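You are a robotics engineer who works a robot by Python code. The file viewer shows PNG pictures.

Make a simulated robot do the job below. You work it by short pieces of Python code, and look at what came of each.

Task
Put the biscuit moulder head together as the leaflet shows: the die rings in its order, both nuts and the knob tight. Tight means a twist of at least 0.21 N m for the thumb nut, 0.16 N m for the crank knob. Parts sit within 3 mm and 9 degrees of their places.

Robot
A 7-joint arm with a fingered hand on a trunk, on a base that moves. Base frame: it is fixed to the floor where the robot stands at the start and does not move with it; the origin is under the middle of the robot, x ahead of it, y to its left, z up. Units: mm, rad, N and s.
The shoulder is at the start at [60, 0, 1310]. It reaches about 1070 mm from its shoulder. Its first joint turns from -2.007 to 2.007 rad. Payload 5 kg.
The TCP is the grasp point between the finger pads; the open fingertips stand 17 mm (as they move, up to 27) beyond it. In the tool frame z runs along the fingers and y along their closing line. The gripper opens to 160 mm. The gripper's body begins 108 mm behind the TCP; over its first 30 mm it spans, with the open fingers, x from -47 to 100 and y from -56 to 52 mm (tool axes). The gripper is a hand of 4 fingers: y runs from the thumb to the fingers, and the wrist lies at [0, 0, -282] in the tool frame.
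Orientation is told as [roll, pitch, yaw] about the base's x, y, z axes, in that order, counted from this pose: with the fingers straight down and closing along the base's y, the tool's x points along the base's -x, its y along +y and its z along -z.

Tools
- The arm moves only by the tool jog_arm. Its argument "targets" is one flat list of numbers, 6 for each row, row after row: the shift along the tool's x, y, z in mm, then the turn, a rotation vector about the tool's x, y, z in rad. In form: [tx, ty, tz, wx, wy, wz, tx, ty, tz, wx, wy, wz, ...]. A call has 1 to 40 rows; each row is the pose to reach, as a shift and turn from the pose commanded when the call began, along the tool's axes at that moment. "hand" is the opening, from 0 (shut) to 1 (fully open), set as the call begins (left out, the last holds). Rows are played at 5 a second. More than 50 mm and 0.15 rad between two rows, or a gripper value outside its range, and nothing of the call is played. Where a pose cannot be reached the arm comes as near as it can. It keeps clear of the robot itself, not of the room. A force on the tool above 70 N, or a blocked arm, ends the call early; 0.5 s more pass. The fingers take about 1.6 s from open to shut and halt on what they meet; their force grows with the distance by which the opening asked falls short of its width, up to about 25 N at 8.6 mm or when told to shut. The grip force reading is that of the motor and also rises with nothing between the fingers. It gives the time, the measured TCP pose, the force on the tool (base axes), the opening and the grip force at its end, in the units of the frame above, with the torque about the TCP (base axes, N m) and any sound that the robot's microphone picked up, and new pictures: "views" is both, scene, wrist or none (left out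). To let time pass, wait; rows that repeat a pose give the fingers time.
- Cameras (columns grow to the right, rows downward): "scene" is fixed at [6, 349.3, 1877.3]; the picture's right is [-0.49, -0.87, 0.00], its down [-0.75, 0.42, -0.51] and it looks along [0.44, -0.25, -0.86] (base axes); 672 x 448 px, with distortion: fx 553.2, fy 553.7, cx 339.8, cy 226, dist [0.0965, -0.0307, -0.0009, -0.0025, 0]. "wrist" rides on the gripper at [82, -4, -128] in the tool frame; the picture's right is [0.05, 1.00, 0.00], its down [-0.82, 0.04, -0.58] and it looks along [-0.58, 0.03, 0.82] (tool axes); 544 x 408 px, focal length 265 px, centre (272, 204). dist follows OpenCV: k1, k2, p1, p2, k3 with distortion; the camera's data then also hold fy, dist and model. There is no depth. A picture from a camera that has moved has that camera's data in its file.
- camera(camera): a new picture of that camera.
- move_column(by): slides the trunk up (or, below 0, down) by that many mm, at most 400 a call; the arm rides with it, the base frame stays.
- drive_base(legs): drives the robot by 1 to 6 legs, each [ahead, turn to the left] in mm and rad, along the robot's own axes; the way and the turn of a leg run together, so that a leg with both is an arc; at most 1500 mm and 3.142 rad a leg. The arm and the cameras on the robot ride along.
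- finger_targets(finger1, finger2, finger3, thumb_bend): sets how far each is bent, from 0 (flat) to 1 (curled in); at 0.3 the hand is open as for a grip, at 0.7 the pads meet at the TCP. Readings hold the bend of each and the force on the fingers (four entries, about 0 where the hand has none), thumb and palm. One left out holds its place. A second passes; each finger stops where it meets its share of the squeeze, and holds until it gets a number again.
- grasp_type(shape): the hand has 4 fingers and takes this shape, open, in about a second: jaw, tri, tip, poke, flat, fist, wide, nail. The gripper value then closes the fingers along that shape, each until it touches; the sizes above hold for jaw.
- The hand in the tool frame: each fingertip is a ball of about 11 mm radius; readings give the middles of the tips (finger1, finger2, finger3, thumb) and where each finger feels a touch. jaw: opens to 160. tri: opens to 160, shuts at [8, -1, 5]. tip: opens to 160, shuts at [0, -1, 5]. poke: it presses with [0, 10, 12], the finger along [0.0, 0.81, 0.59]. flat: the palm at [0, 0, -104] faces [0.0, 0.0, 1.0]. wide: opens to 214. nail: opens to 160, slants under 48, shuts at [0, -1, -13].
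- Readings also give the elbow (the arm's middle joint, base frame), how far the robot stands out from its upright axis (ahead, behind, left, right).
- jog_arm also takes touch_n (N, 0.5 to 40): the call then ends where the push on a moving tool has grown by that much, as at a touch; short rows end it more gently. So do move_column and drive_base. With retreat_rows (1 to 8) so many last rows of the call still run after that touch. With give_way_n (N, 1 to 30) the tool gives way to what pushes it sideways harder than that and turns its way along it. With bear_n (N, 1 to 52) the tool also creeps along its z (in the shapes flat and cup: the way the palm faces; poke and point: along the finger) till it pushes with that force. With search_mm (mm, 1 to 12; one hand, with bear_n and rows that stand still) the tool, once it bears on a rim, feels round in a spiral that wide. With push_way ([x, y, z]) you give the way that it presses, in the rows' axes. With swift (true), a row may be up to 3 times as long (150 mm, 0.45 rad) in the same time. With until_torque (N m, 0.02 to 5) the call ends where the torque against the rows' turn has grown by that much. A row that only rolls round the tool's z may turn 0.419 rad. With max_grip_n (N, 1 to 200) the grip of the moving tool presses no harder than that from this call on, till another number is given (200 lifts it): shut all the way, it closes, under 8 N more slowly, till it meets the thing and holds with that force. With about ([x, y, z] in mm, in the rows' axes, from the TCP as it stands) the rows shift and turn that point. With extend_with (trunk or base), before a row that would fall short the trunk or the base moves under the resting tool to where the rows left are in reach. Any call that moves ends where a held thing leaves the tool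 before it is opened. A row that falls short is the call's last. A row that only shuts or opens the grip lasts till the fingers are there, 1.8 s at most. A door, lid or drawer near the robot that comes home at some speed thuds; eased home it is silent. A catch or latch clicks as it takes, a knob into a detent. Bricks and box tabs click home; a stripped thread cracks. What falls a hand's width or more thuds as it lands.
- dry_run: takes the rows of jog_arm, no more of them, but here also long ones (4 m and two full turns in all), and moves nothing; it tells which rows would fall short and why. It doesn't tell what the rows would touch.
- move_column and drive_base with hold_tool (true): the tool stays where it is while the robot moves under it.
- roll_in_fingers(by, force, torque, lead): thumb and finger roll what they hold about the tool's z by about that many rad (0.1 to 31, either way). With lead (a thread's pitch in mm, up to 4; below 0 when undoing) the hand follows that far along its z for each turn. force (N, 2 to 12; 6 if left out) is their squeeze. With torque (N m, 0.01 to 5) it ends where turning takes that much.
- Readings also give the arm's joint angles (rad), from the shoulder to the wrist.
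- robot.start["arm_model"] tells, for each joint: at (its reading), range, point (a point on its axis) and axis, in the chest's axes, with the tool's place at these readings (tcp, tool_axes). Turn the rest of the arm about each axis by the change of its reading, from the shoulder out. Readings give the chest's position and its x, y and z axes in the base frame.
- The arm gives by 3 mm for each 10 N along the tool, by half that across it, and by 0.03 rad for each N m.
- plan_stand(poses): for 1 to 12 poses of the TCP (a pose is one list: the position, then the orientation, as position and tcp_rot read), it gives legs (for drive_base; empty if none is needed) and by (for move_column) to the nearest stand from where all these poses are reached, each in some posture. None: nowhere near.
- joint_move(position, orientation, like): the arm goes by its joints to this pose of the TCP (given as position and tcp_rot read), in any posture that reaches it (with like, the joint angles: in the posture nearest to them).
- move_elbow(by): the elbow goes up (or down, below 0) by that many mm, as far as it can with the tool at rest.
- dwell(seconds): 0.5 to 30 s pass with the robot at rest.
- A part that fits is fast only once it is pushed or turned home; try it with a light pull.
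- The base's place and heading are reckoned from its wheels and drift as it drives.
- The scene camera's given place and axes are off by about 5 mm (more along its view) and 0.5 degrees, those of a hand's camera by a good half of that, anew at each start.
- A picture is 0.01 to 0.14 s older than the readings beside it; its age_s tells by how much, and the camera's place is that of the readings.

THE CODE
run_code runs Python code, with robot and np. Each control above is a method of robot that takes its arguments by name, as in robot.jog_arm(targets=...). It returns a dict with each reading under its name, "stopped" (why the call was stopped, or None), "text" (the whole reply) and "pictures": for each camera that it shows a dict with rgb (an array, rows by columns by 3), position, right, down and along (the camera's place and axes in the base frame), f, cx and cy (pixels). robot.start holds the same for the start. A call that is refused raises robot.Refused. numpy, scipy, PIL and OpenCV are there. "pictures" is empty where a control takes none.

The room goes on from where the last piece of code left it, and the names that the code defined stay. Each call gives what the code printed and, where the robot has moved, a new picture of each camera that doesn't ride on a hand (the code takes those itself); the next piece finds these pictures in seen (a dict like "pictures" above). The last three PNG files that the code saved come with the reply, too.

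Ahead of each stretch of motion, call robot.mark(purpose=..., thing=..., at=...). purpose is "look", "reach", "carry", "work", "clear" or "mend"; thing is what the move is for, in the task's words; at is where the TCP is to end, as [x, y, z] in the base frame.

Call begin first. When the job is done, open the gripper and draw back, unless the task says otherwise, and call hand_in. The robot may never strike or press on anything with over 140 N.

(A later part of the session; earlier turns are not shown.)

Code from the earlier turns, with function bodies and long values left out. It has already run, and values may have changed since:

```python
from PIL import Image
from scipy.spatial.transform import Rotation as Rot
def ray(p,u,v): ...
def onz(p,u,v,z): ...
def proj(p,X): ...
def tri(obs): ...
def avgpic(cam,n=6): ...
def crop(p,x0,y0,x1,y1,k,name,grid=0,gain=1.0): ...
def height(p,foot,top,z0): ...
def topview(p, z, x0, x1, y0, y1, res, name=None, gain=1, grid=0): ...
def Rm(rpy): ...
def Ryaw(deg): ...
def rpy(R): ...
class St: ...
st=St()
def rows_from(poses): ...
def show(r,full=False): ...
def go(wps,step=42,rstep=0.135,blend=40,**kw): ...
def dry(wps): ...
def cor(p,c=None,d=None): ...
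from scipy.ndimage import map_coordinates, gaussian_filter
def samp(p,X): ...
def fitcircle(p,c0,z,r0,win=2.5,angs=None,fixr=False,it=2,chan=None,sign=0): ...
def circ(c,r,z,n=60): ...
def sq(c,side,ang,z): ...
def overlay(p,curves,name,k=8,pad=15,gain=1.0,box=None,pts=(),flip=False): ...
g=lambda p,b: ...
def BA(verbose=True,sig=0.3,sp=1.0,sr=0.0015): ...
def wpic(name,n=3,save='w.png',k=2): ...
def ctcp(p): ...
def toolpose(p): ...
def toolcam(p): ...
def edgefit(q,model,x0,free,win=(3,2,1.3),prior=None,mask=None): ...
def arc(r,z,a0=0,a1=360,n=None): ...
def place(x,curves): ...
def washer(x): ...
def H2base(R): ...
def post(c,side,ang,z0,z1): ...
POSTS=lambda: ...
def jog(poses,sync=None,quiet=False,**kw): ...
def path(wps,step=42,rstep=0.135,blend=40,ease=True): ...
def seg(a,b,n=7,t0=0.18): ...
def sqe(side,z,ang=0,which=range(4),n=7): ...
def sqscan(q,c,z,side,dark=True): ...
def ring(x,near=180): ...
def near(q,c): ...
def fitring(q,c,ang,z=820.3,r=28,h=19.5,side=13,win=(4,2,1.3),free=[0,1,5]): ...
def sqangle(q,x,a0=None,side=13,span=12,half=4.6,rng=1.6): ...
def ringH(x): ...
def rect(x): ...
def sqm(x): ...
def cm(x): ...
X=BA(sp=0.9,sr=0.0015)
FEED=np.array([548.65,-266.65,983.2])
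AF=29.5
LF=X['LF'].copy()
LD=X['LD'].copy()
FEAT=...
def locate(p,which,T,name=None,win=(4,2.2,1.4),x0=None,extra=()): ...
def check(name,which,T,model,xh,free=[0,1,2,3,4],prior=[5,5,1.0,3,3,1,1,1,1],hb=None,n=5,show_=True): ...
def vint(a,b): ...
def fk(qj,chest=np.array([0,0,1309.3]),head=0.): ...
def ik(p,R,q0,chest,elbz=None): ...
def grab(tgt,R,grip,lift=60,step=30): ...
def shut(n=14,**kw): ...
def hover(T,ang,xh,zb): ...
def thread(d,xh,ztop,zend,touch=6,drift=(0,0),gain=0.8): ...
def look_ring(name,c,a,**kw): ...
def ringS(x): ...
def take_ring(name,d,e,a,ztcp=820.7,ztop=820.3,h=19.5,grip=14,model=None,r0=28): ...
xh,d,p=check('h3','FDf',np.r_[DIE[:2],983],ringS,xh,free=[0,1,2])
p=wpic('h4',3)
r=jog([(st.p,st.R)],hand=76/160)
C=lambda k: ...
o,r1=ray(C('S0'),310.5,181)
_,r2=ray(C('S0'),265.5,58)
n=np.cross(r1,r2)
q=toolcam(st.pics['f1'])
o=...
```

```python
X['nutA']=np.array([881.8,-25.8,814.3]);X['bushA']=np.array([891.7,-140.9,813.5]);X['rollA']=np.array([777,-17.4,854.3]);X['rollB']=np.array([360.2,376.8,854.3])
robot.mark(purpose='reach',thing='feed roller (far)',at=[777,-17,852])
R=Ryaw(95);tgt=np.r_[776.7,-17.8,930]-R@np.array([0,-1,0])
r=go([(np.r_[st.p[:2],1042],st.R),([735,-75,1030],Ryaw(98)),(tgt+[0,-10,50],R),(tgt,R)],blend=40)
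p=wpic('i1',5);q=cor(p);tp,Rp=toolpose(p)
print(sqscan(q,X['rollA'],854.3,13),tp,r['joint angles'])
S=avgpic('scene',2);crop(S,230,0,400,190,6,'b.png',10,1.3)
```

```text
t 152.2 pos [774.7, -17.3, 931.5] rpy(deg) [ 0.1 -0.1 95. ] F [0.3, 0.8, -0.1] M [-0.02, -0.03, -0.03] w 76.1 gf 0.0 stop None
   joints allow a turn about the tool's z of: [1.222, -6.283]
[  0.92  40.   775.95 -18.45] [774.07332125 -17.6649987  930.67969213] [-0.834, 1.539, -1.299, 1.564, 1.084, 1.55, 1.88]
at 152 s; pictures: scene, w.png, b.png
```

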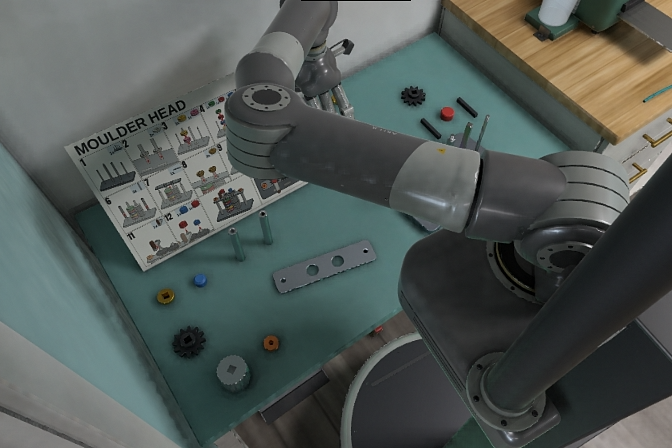

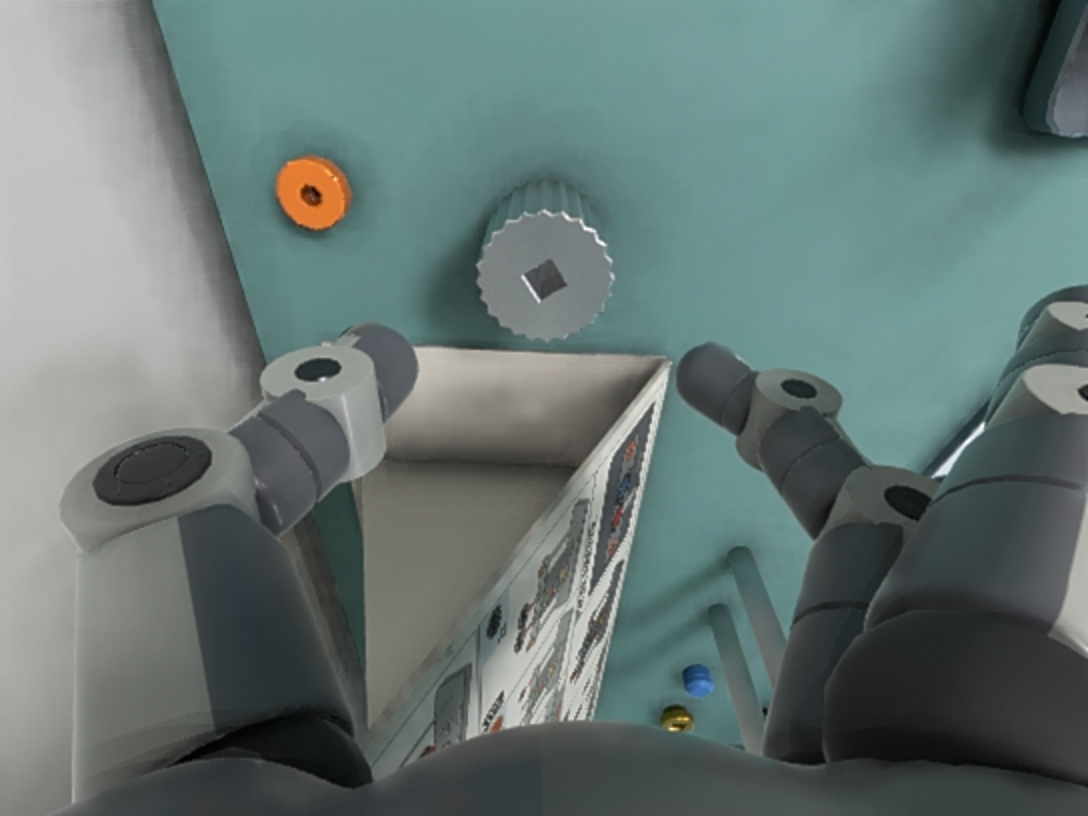

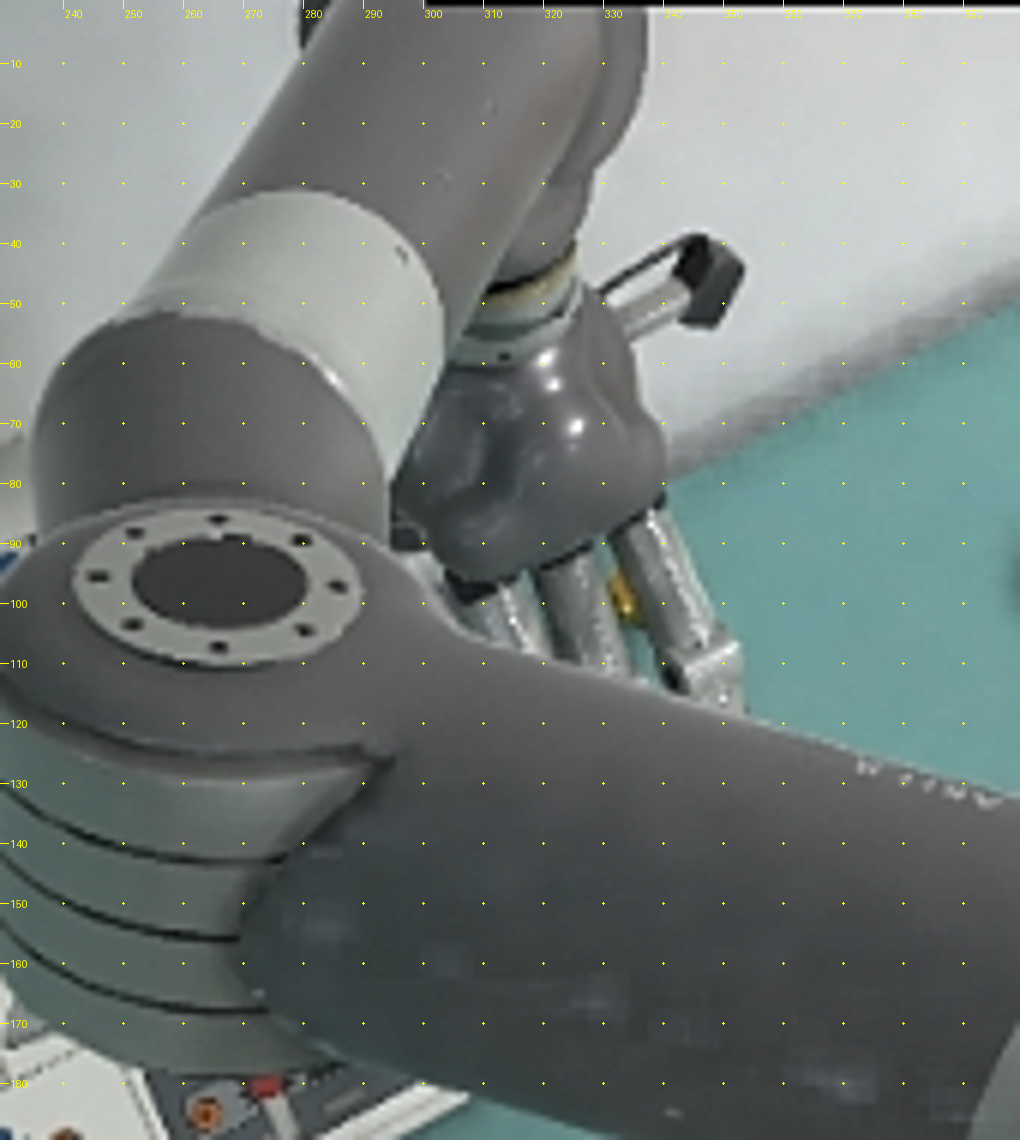

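```python
d=np.r_[np.array([775.95,-18.45])-(tp+Rp@[0,-1,0])[:2],0];print(d)
r=go([(np.r_[(st.p+d)[:2],849.5],st.R)],step=25,touch_n=4)
p=wpic('i2',4,save=None);q=toolcam(p);tp,Rp=toolpose(p)
b=sqscan(q,[0,-1],854.3-tp[2],13);print(b,tp)
if not r['stopped'] and np.hypot(b[2],b[3]+1)<2.5:
    r=shut(22)
    p=wpic('i3',6,save=None);q=toolcam(p);b=sqscan(q,[0,-1],854.3-toolpose(p)[0][2],13);print(b)
crop(p,205,95,340,250,8,'a.png',10,1.2)
```

```text
[ 0.88032109 -0.87027372  0.        ]
t 155.9 pos [775.8, -16.2, 849.9] rpy(deg) [ 0.1 -0.1 95. ] F [-0.1, 0.1, -0.4] M [0.01, 0.02, -0.01] w 76.1 gf 0.0 stop None
   joints allow a turn about the tool's z of: [1.047, -6.283]
[ 0.96 35.   -1.3  -0.05] [776.02512818 -16.91210089 848.97257063]
t 157.8 pos [775.4, -16.6, 849.6] rpy(deg) [ 0.2 -0.1 95. ] F [-0.7, 1.4, -1.2] M [-0.04, 0.01, -0.01] w 48.9 gf 22.5 stop None
   mean force: [-0.07, 0.13, -0.07] | touch: [-, [0.9, 26.5, 5.8], -, [-2.0, -26.7, 3.7]] | joints allow a turn about the tool's z of: [1.047, -6.283]
[[30.2, 113.1, -5.2], [-0.2, 34.2, 6.3], [-30.6, 113.6, -4.9], [-0.3, -37.4, 3.9]] [0.0, 19.6, 0.1, 0.0, 19.6, 0.0]
[ 0.97 36.   -1.55 -0.3 ]
at 158 s; pictures: scene, a.png
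```

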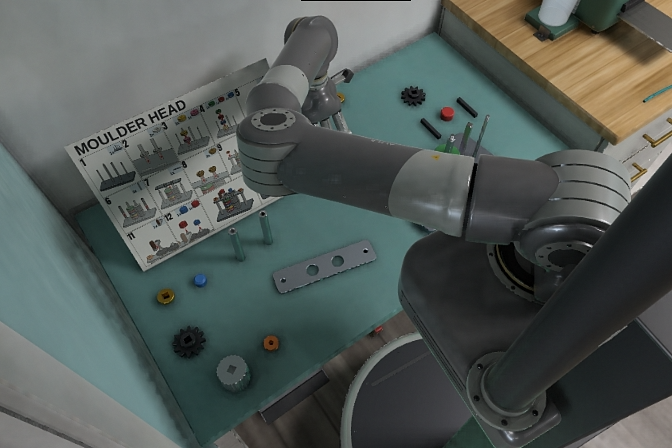

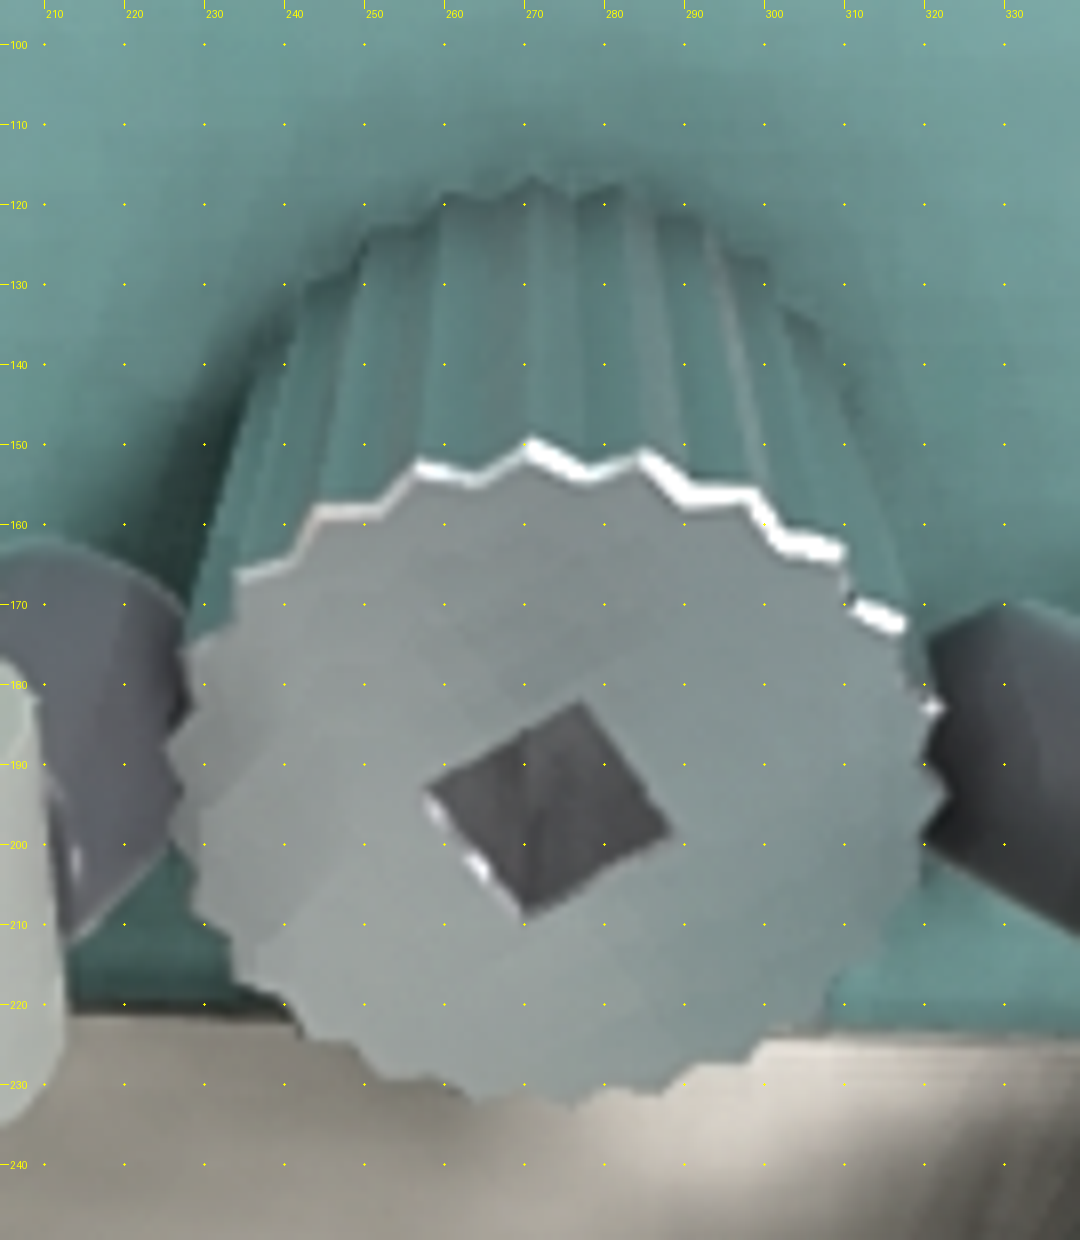

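```python
def zig(x,z,a0,a1):
    out=[]
    for k in range(48):
        A0=x[10]+7.5*k;A1=A0+7.5;mid=(A0+3.75+ZA[0]-a0)%360
        if mid<=(a1-a0):
            r0_,r1_=(x[6],x[9]) if k%2==0 else (x[9],x[6])
            out.append(seg([r0_*np.cos(np.radians(A0)),r0_*np.sin(np.radians(A0)),z],[r1_*np.cos(np.radians(A1)),r1_*np.sin(np.radians(A1)),z],3,0.25))
    return out
ZA=[35.]
def roller(x): return place(x,zig(x,0,-70,70)+zig(x,0,120,240)+zig(x,-x[8],128,232)+sqe(x[7],0))
q=toolcam(st.pics['i3'])
def roller0(x):
    xx=x.copy();return roller(xx)
x0=np.array([-1.55,-0.3,5.2,0,0,35.5,27.5,13,55,25.7,7.5])
best=[]
for ph in (0,3.75,7.5,11.25):
    x0[10]=ph;ZA[0]=35.5+0
    try:
        x,inf=edgefit(q,roller,x0,[0,1,5,6,7,8,9],win=(2,1.5,1.2));print(ph,x.round(2),inf);best.append((inf['good'],x))
    except Exception as ex: print(ph,ex)
xh=max(best,key=lambda b:b[0])[1];overlay(q,roller(xh),'a.png',k=8)
```

```text
0 [-1.3  -0.54  5.2   0.    0.   35.77 27.51 12.71 53.42 25.76  0.  ] {'n': 173, 'N': 175, 'good': 0.93, 'rms': 0.34}
3.75 [-1.29 -0.52  5.2   0.    0.   32.13 27.52 12.75 53.47 25.75  3.75] {'n': 171, 'N': 175, 'good': 0.91, 'rms': 0.36}
7.5 [-1.3  -0.54  5.2   0.    0.   35.79 25.76 12.72 53.46 27.52  7.5 ] {'n': 171, 'N': 175, 'good': 0.92, 'rms': 0.34}
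11.25 [-1.3  -0.55  5.2   0.    0.   43.09 26.42 12.92 54.29 26.93 11.25] {'n': 167, 'N': 175, 'good': 0.78, 'rms': 0.57}
at 158 s; pictures: a.png
```

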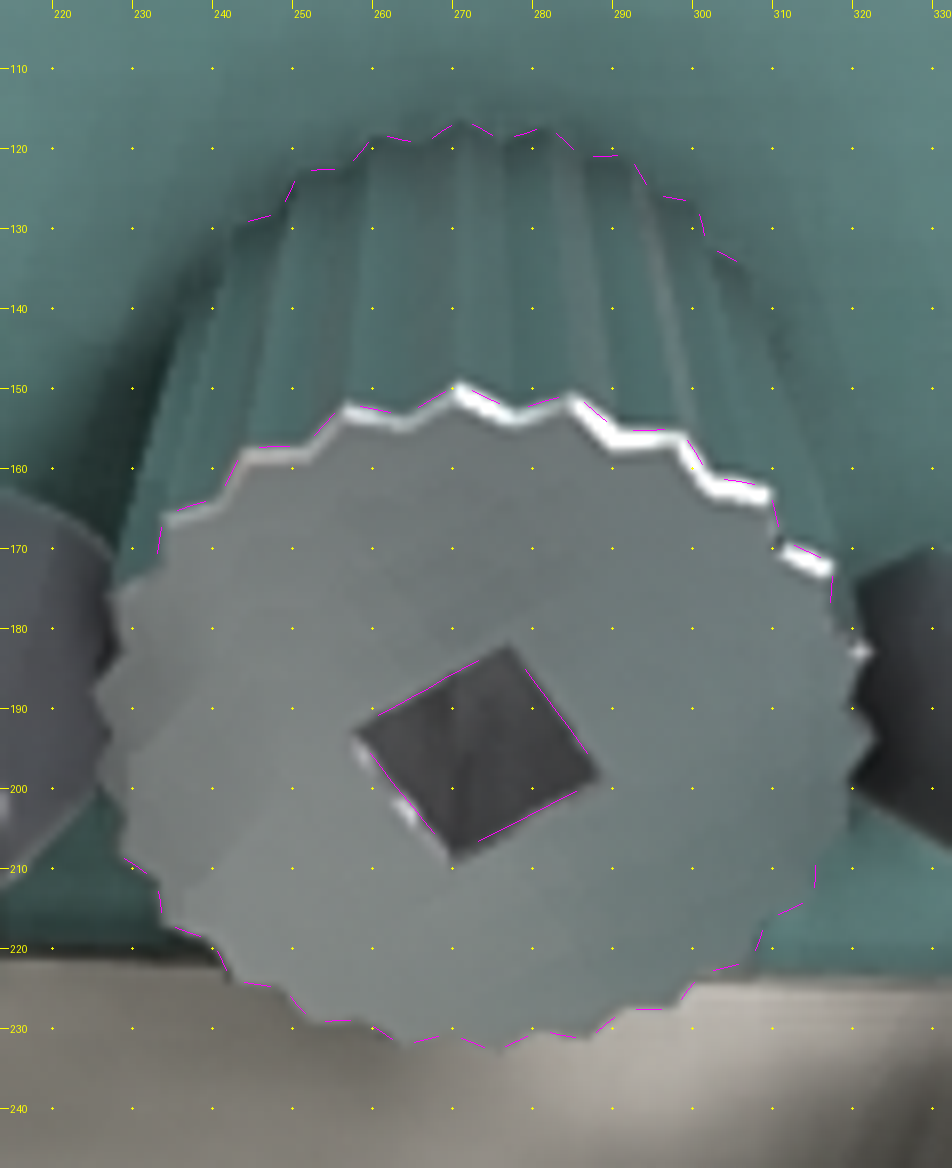

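```python
xh=np.array([-0.6,-0.5,4,0,0,35.8,27.8,12.85,54.2,26.0,0]);xh,inf=edgefit(q,roller,xh,[0,1,2,5]);print(xh.round(2),inf)
robot.mark(purpose='carry',thing='feed roller (far)',at=[549,-267,893])
tgt,R=hover(FEED+[-0.3,0,0],AF,xh,988)
r=go([(st.p+[0,-6,70],st.R),([700,-130,1065],Ryaw(90)),(tgt+[6,4,26],R),(tgt,R)],blend=45)
xh,d,p=check('i4','FR',FEED,roller,xh,free=[0,1,2,3,4,5],prior=[5,5,1,2,2,2])
Image.fromarray(p['rgb']).resize((1088,816),Image.BICUBIC).save('w.png')
```

```text
[-0.45 -0.5   3.92  0.    0.   35.77 27.8  12.85 54.2  26.    0.  ] {'n': 173, 'N': 175, 'good': 0.94, 'rms': 0.34}
t 161.0 pos [546.7, -266.2, 1038.5] rpy(deg) [-0.1  0.1 83.7] F [-0.2, -0.1, -3.4] M [-0.02, 0.01, 0.01] w 48.2 gf 22.4 stop None
   touch: [-, [0.4, 27.3, 6.2], -, [-0.4, -26.8, 3.7]] | joints allow a turn about the tool's z of: [2.269, -6.283]
hand [ 0.44 -0.44  3.55 -0.5   0.76 37.8 ] {'n': 173, 'N': 175, 'good': 0.91, 'rms': 0.37} | base [-0.08 -1.42  0.03  0.   -0.2  -0.65] {'n': 76, 'N': 77, 'good': 0.87, 'rms': 0.39}
bottom middle - target: base [0.41 0.8  4.36] H [ 0.84 -0.32  4.36] tcp-cmd [ 0.1 -0.8 -0. ] tilt [-0.07 -0.03 83.74]
at 161 s; pictures: scene, a.png, w.png
```

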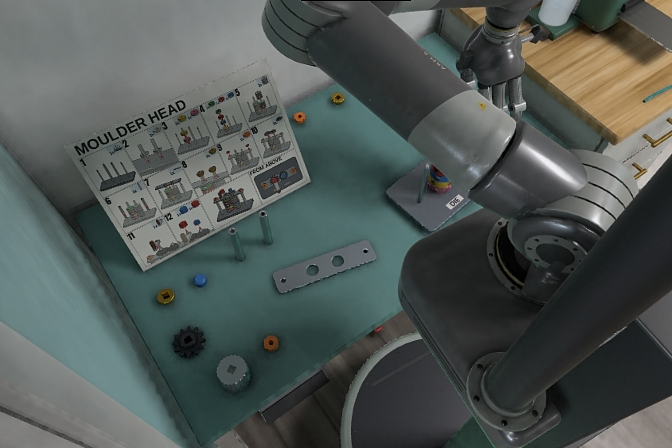

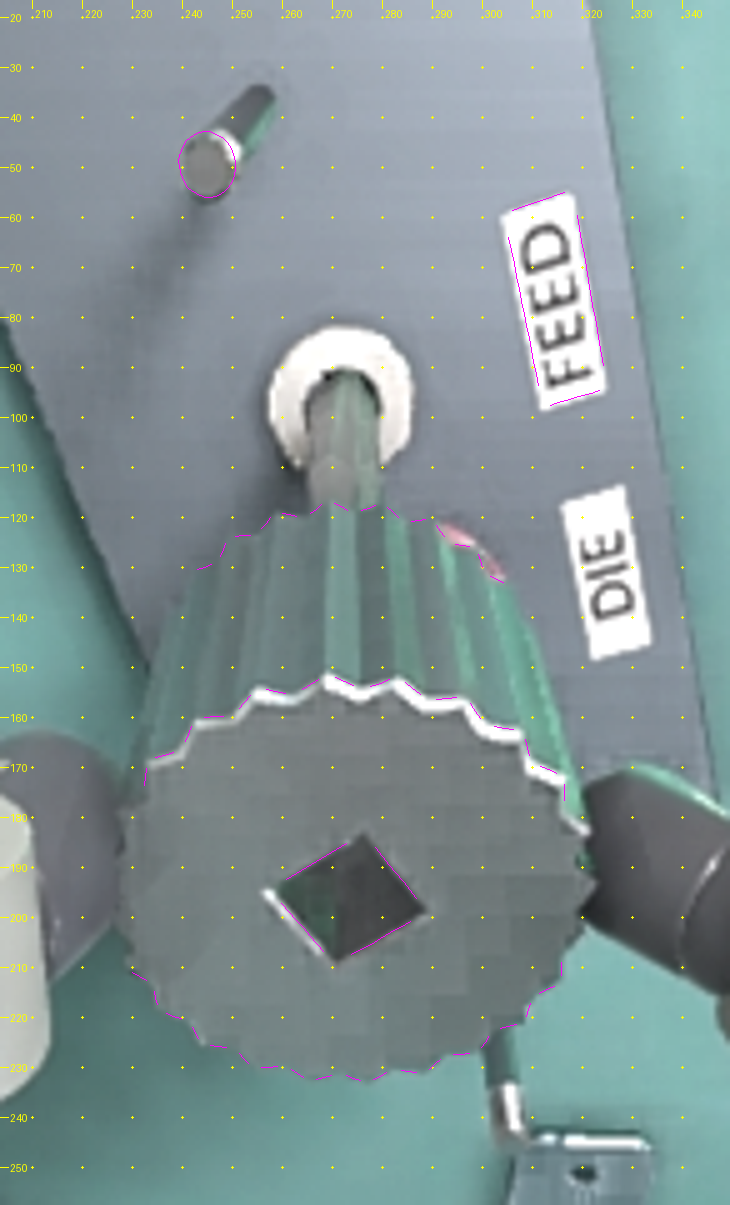

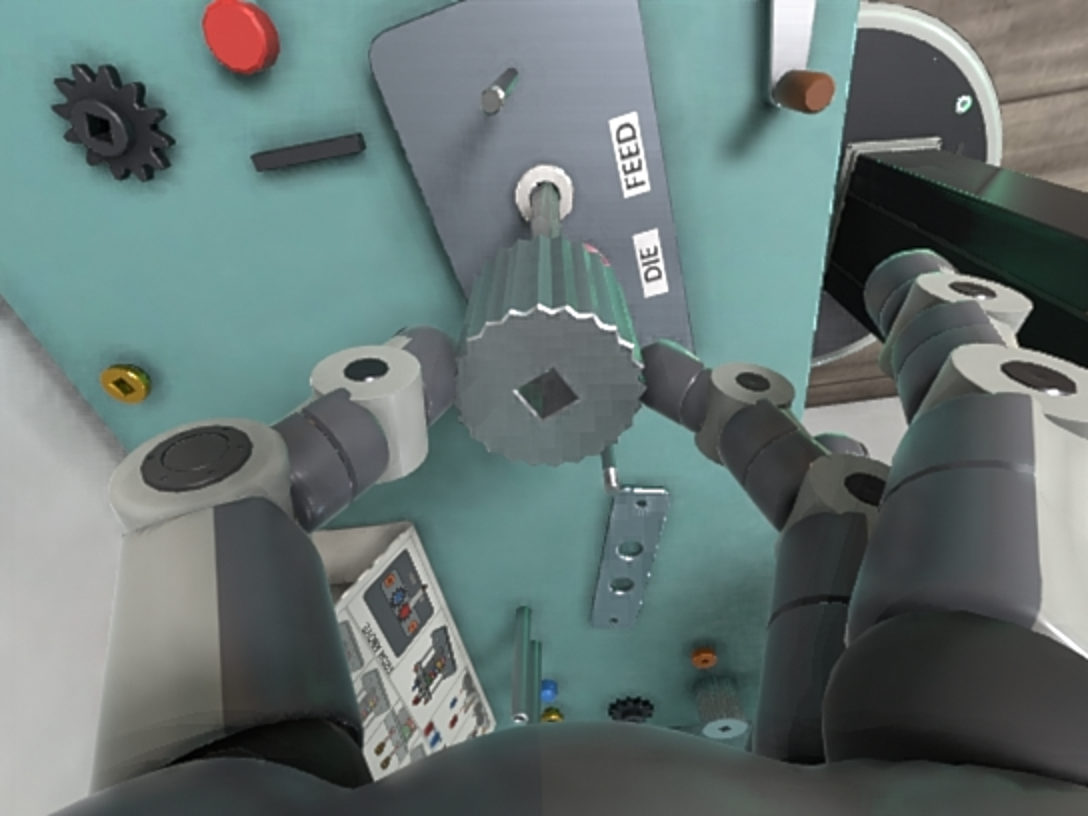

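```python
def locate(p,which,T,name=None,x0=None,extra=()):
    q=cor(p);cs=sum([FEAT[w]() for w in which],[])+list(extra);T=np.array(T,float)
    m=lambda x:[(c-T)@Rot.from_rotvec(np.radians(x[3:6])).as_matrix().T+T+x[:3] for c in cs]
    x0=np.zeros(6) if x0 is None else np.array(x0,float)
    g=gaussian_filter(q['rgb'].astype(float).mean(2),0.5);labs=[c for w,c in (('F',LF),('D',LD)) if w in which]
    if labs:
        I=np.vstack([np.vstack(rect(np.r_[c,0,0,13.3,14,43])) for c in labs]);O=np.vstack([np.vstack(rect(np.r_[c,0,0,13.3,18.6,47.5])) for c in labs]);best=None
        for dx in np.arange(-4,4.1,0.25):
            for dy in np.arange(-4,4.1,0.25):
                a,b=proj(q,I+[dx,dy,0]),proj(q,O+[dx,dy,0]);sc=(map_coordinates(g,a.T[::-1],order=1)-map_coordinates(g,b.T[::-1],order=1)).mean()
                if best is None or sc>best[0]: best=(sc,dx,dy)
        x0=x0+[best[1],best[2],0,0,0,0]
    x,inf=edgefit(q,m,x0,[0,1,2,3,4,5],win=(1.0,1.3,1.0),prior=np.array([2,2,0.7,0.1,0.1,0.15])*0.4)
    if name: overlay(q,m(x),name,k=7)
    return T+x[:3],x,inf
def recheck(p,which,T,xh,hb=None,name='a.png'):
    tp,Rp=toolpose(p);Hb=H2base(Rp);Ta,xx,inf2=locate(p,which,T,name=name)
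    W=tp+Hb@place(xh,[np.array([[0,0,-(xh[8] if hb is None else hb)]])])[0][0]
    print(xx.round(2),inf2,'err',(W-Ta).round(2));return Ta-W
d=recheck(p,'FDR',FEED,xh);recheck(p,'FD',FEED,xh,name=None)
```

```text
[ 0.04 -0.77 -0.08 -0.01 -0.07  0.  ] {'n': 117, 'N': 117, 'good': 0.89, 'rms': 0.37} err [0.29 0.15 4.47]
[ 0.33 -0.88  0.03  0.    0.    0.02] {'n': 80, 'N': 80, 'good': 1.0, 'rms': 0.22} err [0.01 0.26 4.35]
at 161 s; pictures: a.png
```

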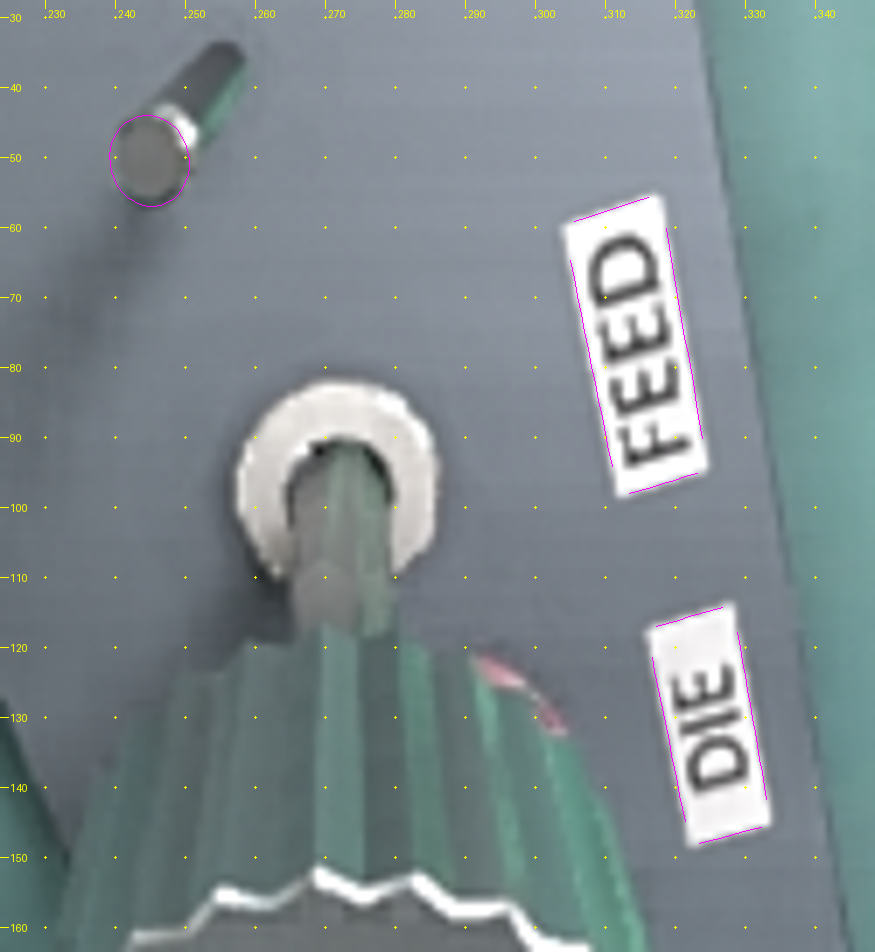

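```python
angs=[]
for k in ('c8','e5','f4','g4','h4','b6'):
    q=C(k);best=None
    for dx in np.arange(-2,2.1,1):
        for dy in np.arange(-2,2.1,1):
            xx,inf=edgefit(q,lambda x:place(x,sqe(x[6],0,n=9)+sqe(x[7],-1.5,n=9)),np.r_[FEED+[dx,dy,0],0,0,29,9,12],[0,1,5],win=(3,2))
            if best is None or inf['good']*inf['n']>best[1]['good']*best[1]['n']: best=(xx,inf)
    print(k,best[0].round(2),best[1]);angs.append(best[0][5])
AF=float(np.median(angs));print(AF)
```

```text
c8 [ 549.49 -267.16  983.2     0.      0.     29.69    9.     12.  ] {'n': 71, 'N': 72, 'good': 0.55, 'rms': 1.18}
e5 [ 548.23 -267.74  983.2     0.      0.     27.81    9.     12.  ] {'n': 69, 'N': 72, 'good': 0.62, 'rms': 0.99}
f4 [ 546.5  -267.53  983.2     0.      0.     30.07    9.     12.  ] {'n': 56, 'N': 72, 'good': 0.84, 'rms': 0.85}
g4 [ 547.15 -266.94  983.2     0.      0.     28.91    9.     12.  ] {'n': 72, 'N': 72, 'good': 0.6, 'rms': 0.94}
h4 [ 547.39 -267.81  983.2     0.      0.     28.54    9.     12.  ] {'n': 72, 'N': 72, 'good': 0.58, 'rms': 0.99}
b6 [ 548.63 -265.64  983.2     0.      0.     29.52    9.     12.  ] {'n': 72, 'N': 72, 'good': 0.57, 'rms': 1.14}
29.214541159422097
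at 161 s; pictures: none, as the robot has not moved
```

```python
AF=29.0
def thread(d,xh,ztop,zend,touch=6,drift=(0,0),gain=0.8,ang=None):
    p0=st.p+np.r_[np.array(d[:2])*gain,0];zc=ztop+xh[8]-xh[2];R=st.R if ang is None else Ryaw(90+ang-xh[5])
    zs=[z for z in (zc+14,zc+8,zc+3) if z<st.p[2]-1]+[zc+1,zc-0.5,zc-2.5,zc-6,zc-11]
    zs=[z for z in zs if z>zend+1]
    z=zs[-1]
    while z-20>zend+4: z-=20;zs.append(z)
    zs+=[zend+3,zend] if zs[-1]>zend+5 else [zend]
    return jog([(np.r_[p0[:2]+np.array(drift)*max(0,zc-z)/100,z],R) for z in zs],touch_n=touch)
r=thread(d,xh,983.2,895,touch=7,ang=AF)
p=wpic('i5',3);print(r['finger forces'],toolpose(p)[0])
```

```text
t 167.8 pos [545.3, -266.8, 895.8] rpy(deg) [ 0.1  0.1 81.3] F [-0.6, -3.6, -1.2] M [-0.02, 0.03, -0.03] w 47.8 gf 22.0 stop None
   touch: [-, [1.1, 27.4, 6.4], -, [-1.2, -26.8, 3.4]] | joints allow a turn about the tool's z of: [1.745, -6.283]
[0.1, 20.2, 0.1, 0.0, 19.5, 0.0] [ 547.31545529 -267.95674434  895.31186463]
at 168 s; pictures: scene, w.png
```

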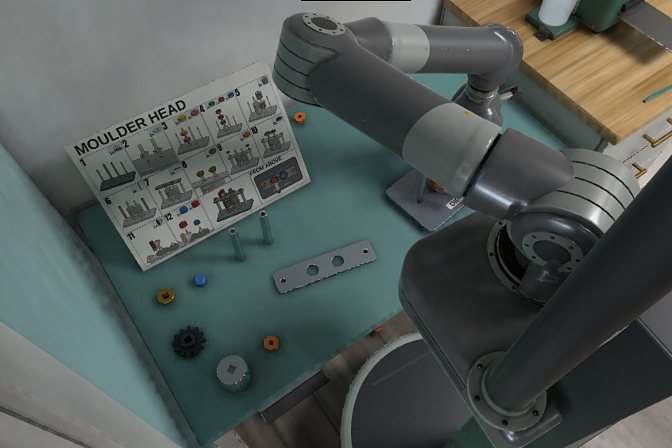

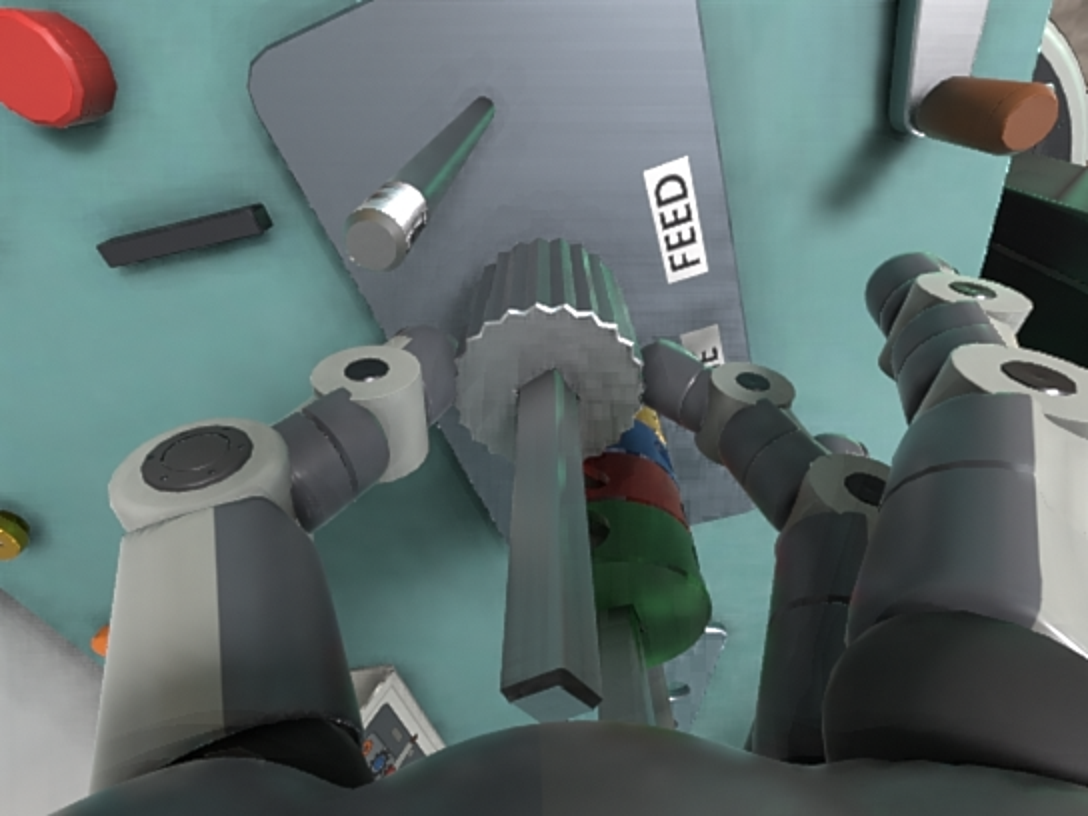

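```python
robot.mark(purpose='clear',thing='feed roller (far)',at=[548,-267,1030])
r=jog([(st.p,st.R)],hand=76/160)
R=Ryaw(108);tgt=np.r_[360,376.3,900]-R@np.array([0,-1,0])
wps=[(np.r_[st.p[:2],1042],st.R),([490,170,1035],Ryaw(100)),(tgt+[4,-6,70],R),(tgt,R)]
dry(wps+[(np.r_[tgt[:2],850],R)])
```

```text
t 169.6 pos [547.8, -267.3, 895.3] rpy(deg) [ 0.   0.1 81.4] F [-0.1, 0.5, -0.6] M [0.03, -0.03, 0.04] w 75.0 gf 0.1 stop None
   mean force: [-0.22, -0.76, -0.88] | joints allow a turn about the tool's z of: [1.745, -6.283]
every row is in reach
fingertips at the last pose, as now bent (base frame): [[250.0, 310.0, 867.0], [313.0, 362.0, 847.0], [232.0, 367.0, 867.0], [406.0, 393.0, 849.0]]
at 170 s; pictures: scene
```

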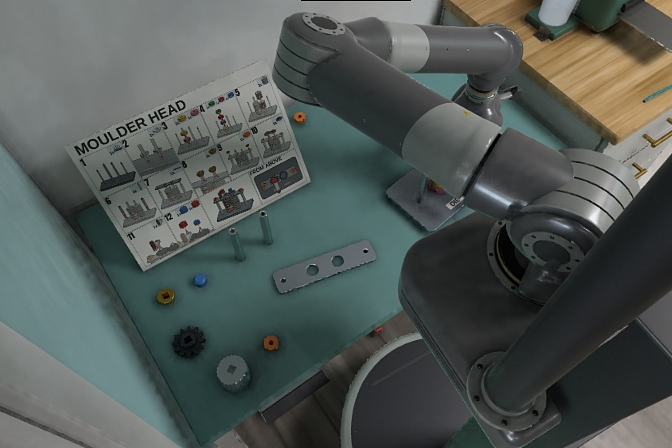

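```python
robot.mark(purpose='reach',thing='feed roller (near)',at=[360,377,850])
r=go(wps,blend=35)
p=wpic('j1',5);q=cor(p);tp,Rp=toolpose(p)
b=sqscan(q,X['rollB'],854.3,13);print(b,tp,r['joint angles'],r['elbow'],r['stands out'],r['chest position'])
```

```text
t 176.5 pos [358.1, 378.0, 901.9] rpy(deg) [  0.   -0.2 107.9] F [-0.1, 0.6, -0.3] M [0.0, 0.0, 0.01] w 74.9 gf 0.1 stop None
   joints allow a turn about the tool's z of: [0.175, -6.283]
[  0.98  40.   359.9  377.75] [357.9894937  377.54262193 901.53532053] [-1.792, 1.038, -0.723, 1.99, 1.044, 0.754, 2.843] [123.7, 285.6, 1488.5] [337.0, 302.0, 490.0, 345.0] [115.9, -59.7, 1316.1]
at 176 s; pictures: scene, w.png
```

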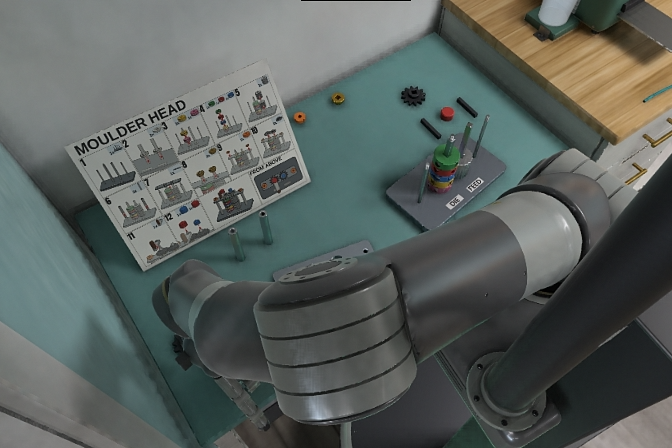

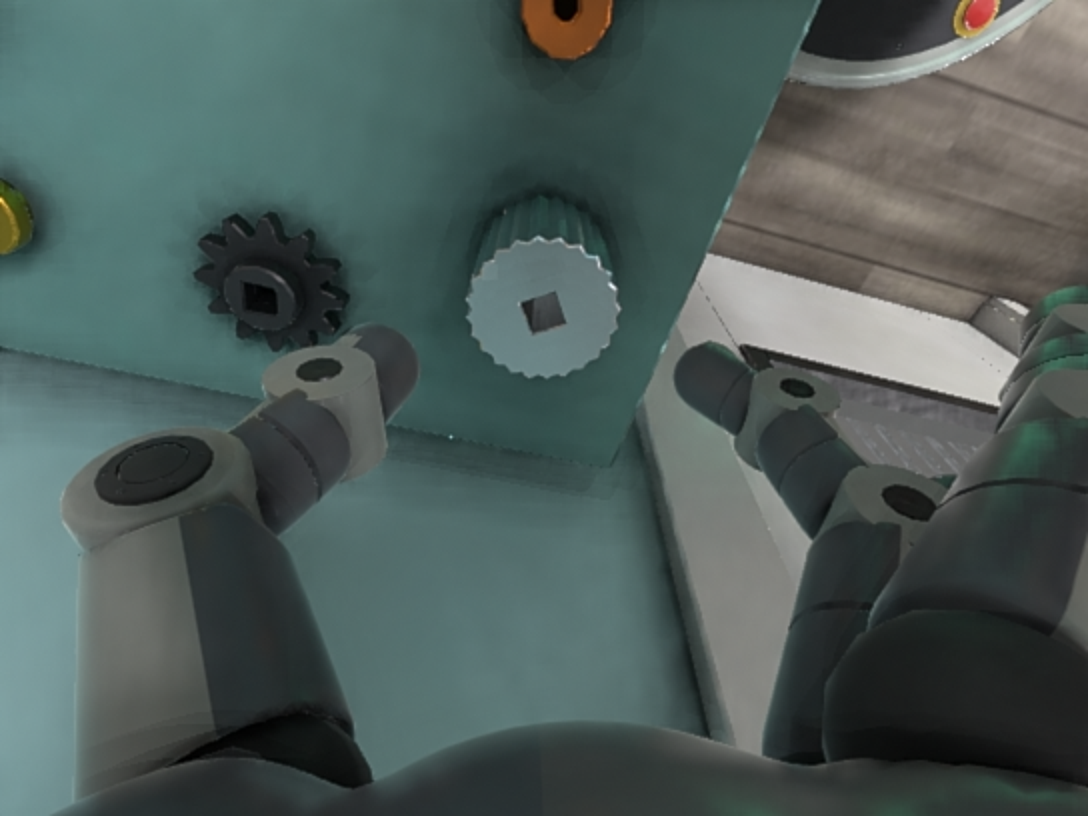

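```python
d=np.r_[b[2:4]-(tp+Rp@[0,-1,0])[:2],0];print(d)
r=go([(np.r_[(st.p+d)[:2],848.5],Ryaw(114))],step=25)
p=wpic('j2',3,save=None);q=toolcam(p);tp,Rp=toolpose(p)
b=sqscan(q,[0,-1],854.3-tp[2],13);print(b,tp)
if not r['stopped'] and np.hypot(b[2],b[3]+1)<2.5:
    r=shut(22)
    p=wpic('j3',6,save=None);q=toolcam(p);b=sqscan(q,[0,-1],853.3-toolpose(p)[0][2],13);print(b)
    ZA[0]=b[1];xh=np.array([b[2],b[3],853.3-toolpose(p)[0][2],0,0,b[1],27.8,12.85,54.2,26.0,0]);xh,inf=edgefit(q,roller,xh,[0,1,2,5]);print(xh.round(2),inf)
    overlay(q,roller(xh),'a.png',k=7)
```

```text
[ 0.95940396 -0.10149783  0.        ]
t 177.6 pos [359.6, 375.7, 850.7] rpy(deg) [ -0.2  -0.3 114. ] F [0.4, 0.4, 0.3] M [0.04, -0.05, 0.0] w 74.9 gf 0.0 stop None
   joints allow a turn about the tool's z of: [0.349, -6.283]
[ 0.98 15.    0.95 -1.3 ] [357.88246748 376.8960059  851.32769565]
t 179.5 pos [359.6, 375.9, 850.5] rpy(deg) [ -0.3  -0.3 114.1] F [0.2, -0.2, -0.5] M [-0.02, -0.02, 0.01] w 48.6 gf 21.7 stop None
   mean force: [-0.14, 0.14, -0.06] | touch: [-, [-0.2, 26.1, 6.2], -, [-0.5, -27.9, 4.1]] | joints allow a turn about the tool's z of: [0.349, -6.283]
[[29.9, 113.1, -4.7], [0.5, 33.2, 6.5], [-30.3, 108.7, -2.2], [-0.8, -36.3, 3.9]] [0.1, 19.2, 0.0, 0.1, 19.3, 0.1]
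[ 0.98 16.    1.7  -1.3 ]
[ 0.43 -1.16  3.8   0.    0.   15.32 27.8  12.85 54.2  26.    0.  ] {'n': 170, 'N': 172, 'good': 0.94, 'rms': 0.32}
at 179 s; pictures: scene, a.png
```

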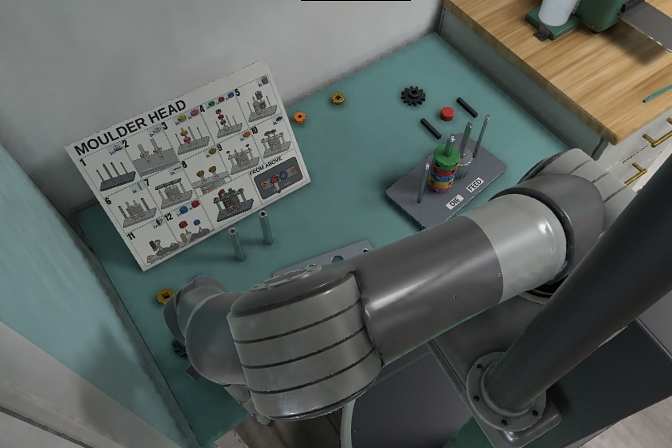

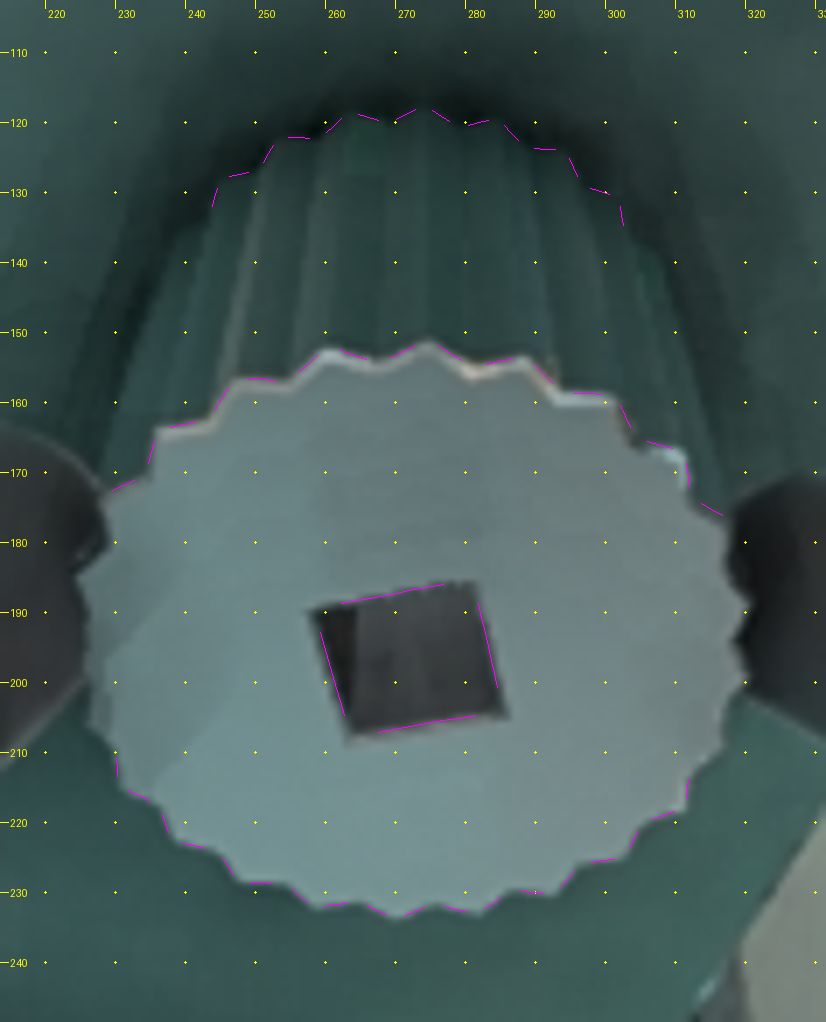

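```python
robot.mark(purpose='carry',thing='feed roller (near)',at=[549,-267,930])
tgt,R=hover(FEED+[-0.3,0,0],AF,xh,988)
r=go([(st.p+[3,-4,110],st.R),([490,150,1060],Ryaw(110)),(tgt+[-2,8,28],R),(tgt,R)],blend=45)
xh,d,p=check('j4','FDR',FEED,roller,xh,free=[0,1,2,3,4,5],prior=[5,5,1,2,2,2])
```

```text
t 184.3 pos [546.8, -266.7, 1038.8] rpy(deg) [  0.2  -0.5 103.8] F [0.3, -0.6, -3.3] M [0.0, -0.01, 0.0] w 47.9 gf 22.0 stop None
   touch: [-, [0.6, 26.0, 6.4], -, [-0.4, -28.5, 4.1]] | joints allow a turn about the tool's z of: [2.618, -5.934]
hand [ 0.5  -1.35  3.59 -0.2   0.34 15.28] {'n': 171, 'N': 172, 'good': 0.89, 'rms': 0.42} | base [-0.08 -0.41 -0.07 -0.17 -0.05  0.01] {'n': 112, 'N': 117, 'good': 0.88, 'rms': 0.36}
bottom middle - target: base [ 0.36 -0.25  4.48] H [-0.3  -0.28  4.48] tcp-cmd [ 0.3 -0.8 -0.2] tilt [  0.11  -0.36 103.87]
at 184 s; pictures: scene, a.png
```

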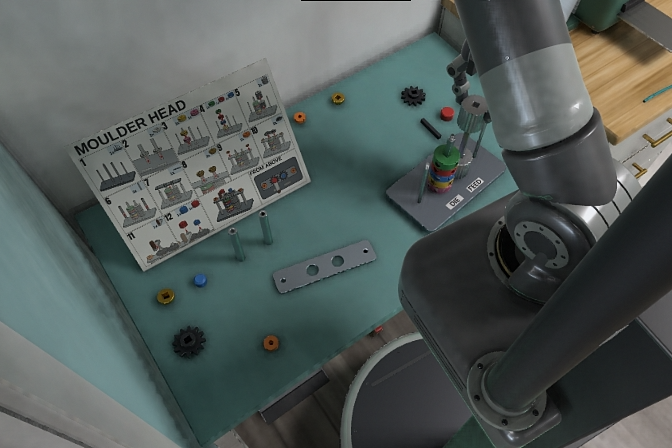

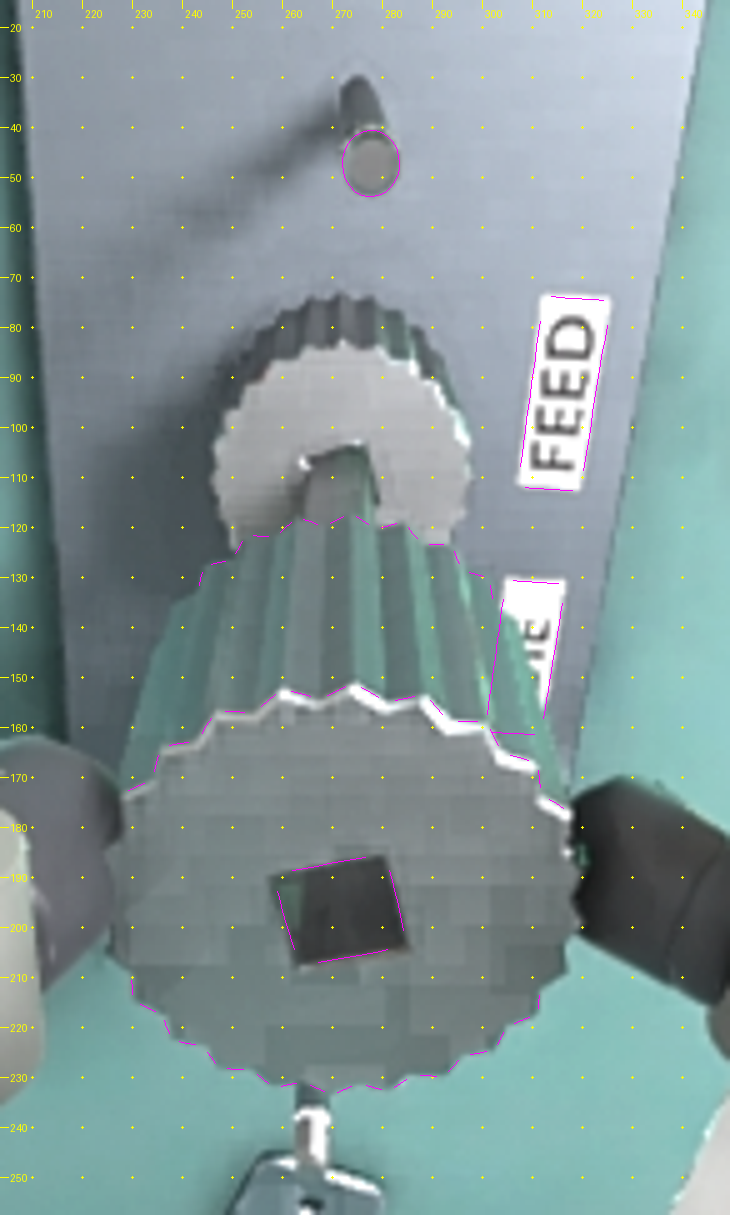

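```python
r=thread(d,xh,983.2,925,touch=7,ang=AF,drift=(0,-0.2))
p=wpic('j5',3);print(r['finger forces'],toolpose(p)[0],r['elbow'])
```

```text
t 190.0 pos [546.2, -266.6, 931.2] rpy(deg) [  0.1  -0.2 103.9] F [1.9, -2.6, -0.5] M [0.03, -0.03, 0.01] w 48.0 gf 21.7 stop stopped in row 12: the force on the tool changed by as much as was asked; the commanded pose now lies on the row's line, as far along as the tool got
   touch: [-, [-0.5, 25.8, 6.1], -, [-0.8, -27.6, 3.8]] | joints allow a turn about the tool's z of: [2.094, -6.109] | stopped in row 12: the force on the tool changed by as much as was asked; the commanded pose now lies on the row's line, as far along as the tool got
[0.1, 20.5, 0.0, 0.0, 21.6, 0.1] [ 546.96864244 -268.23209136  931.23667042] [493.7, -54.5, 1540.4]
at 190 s; pictures: scene, w.png
```

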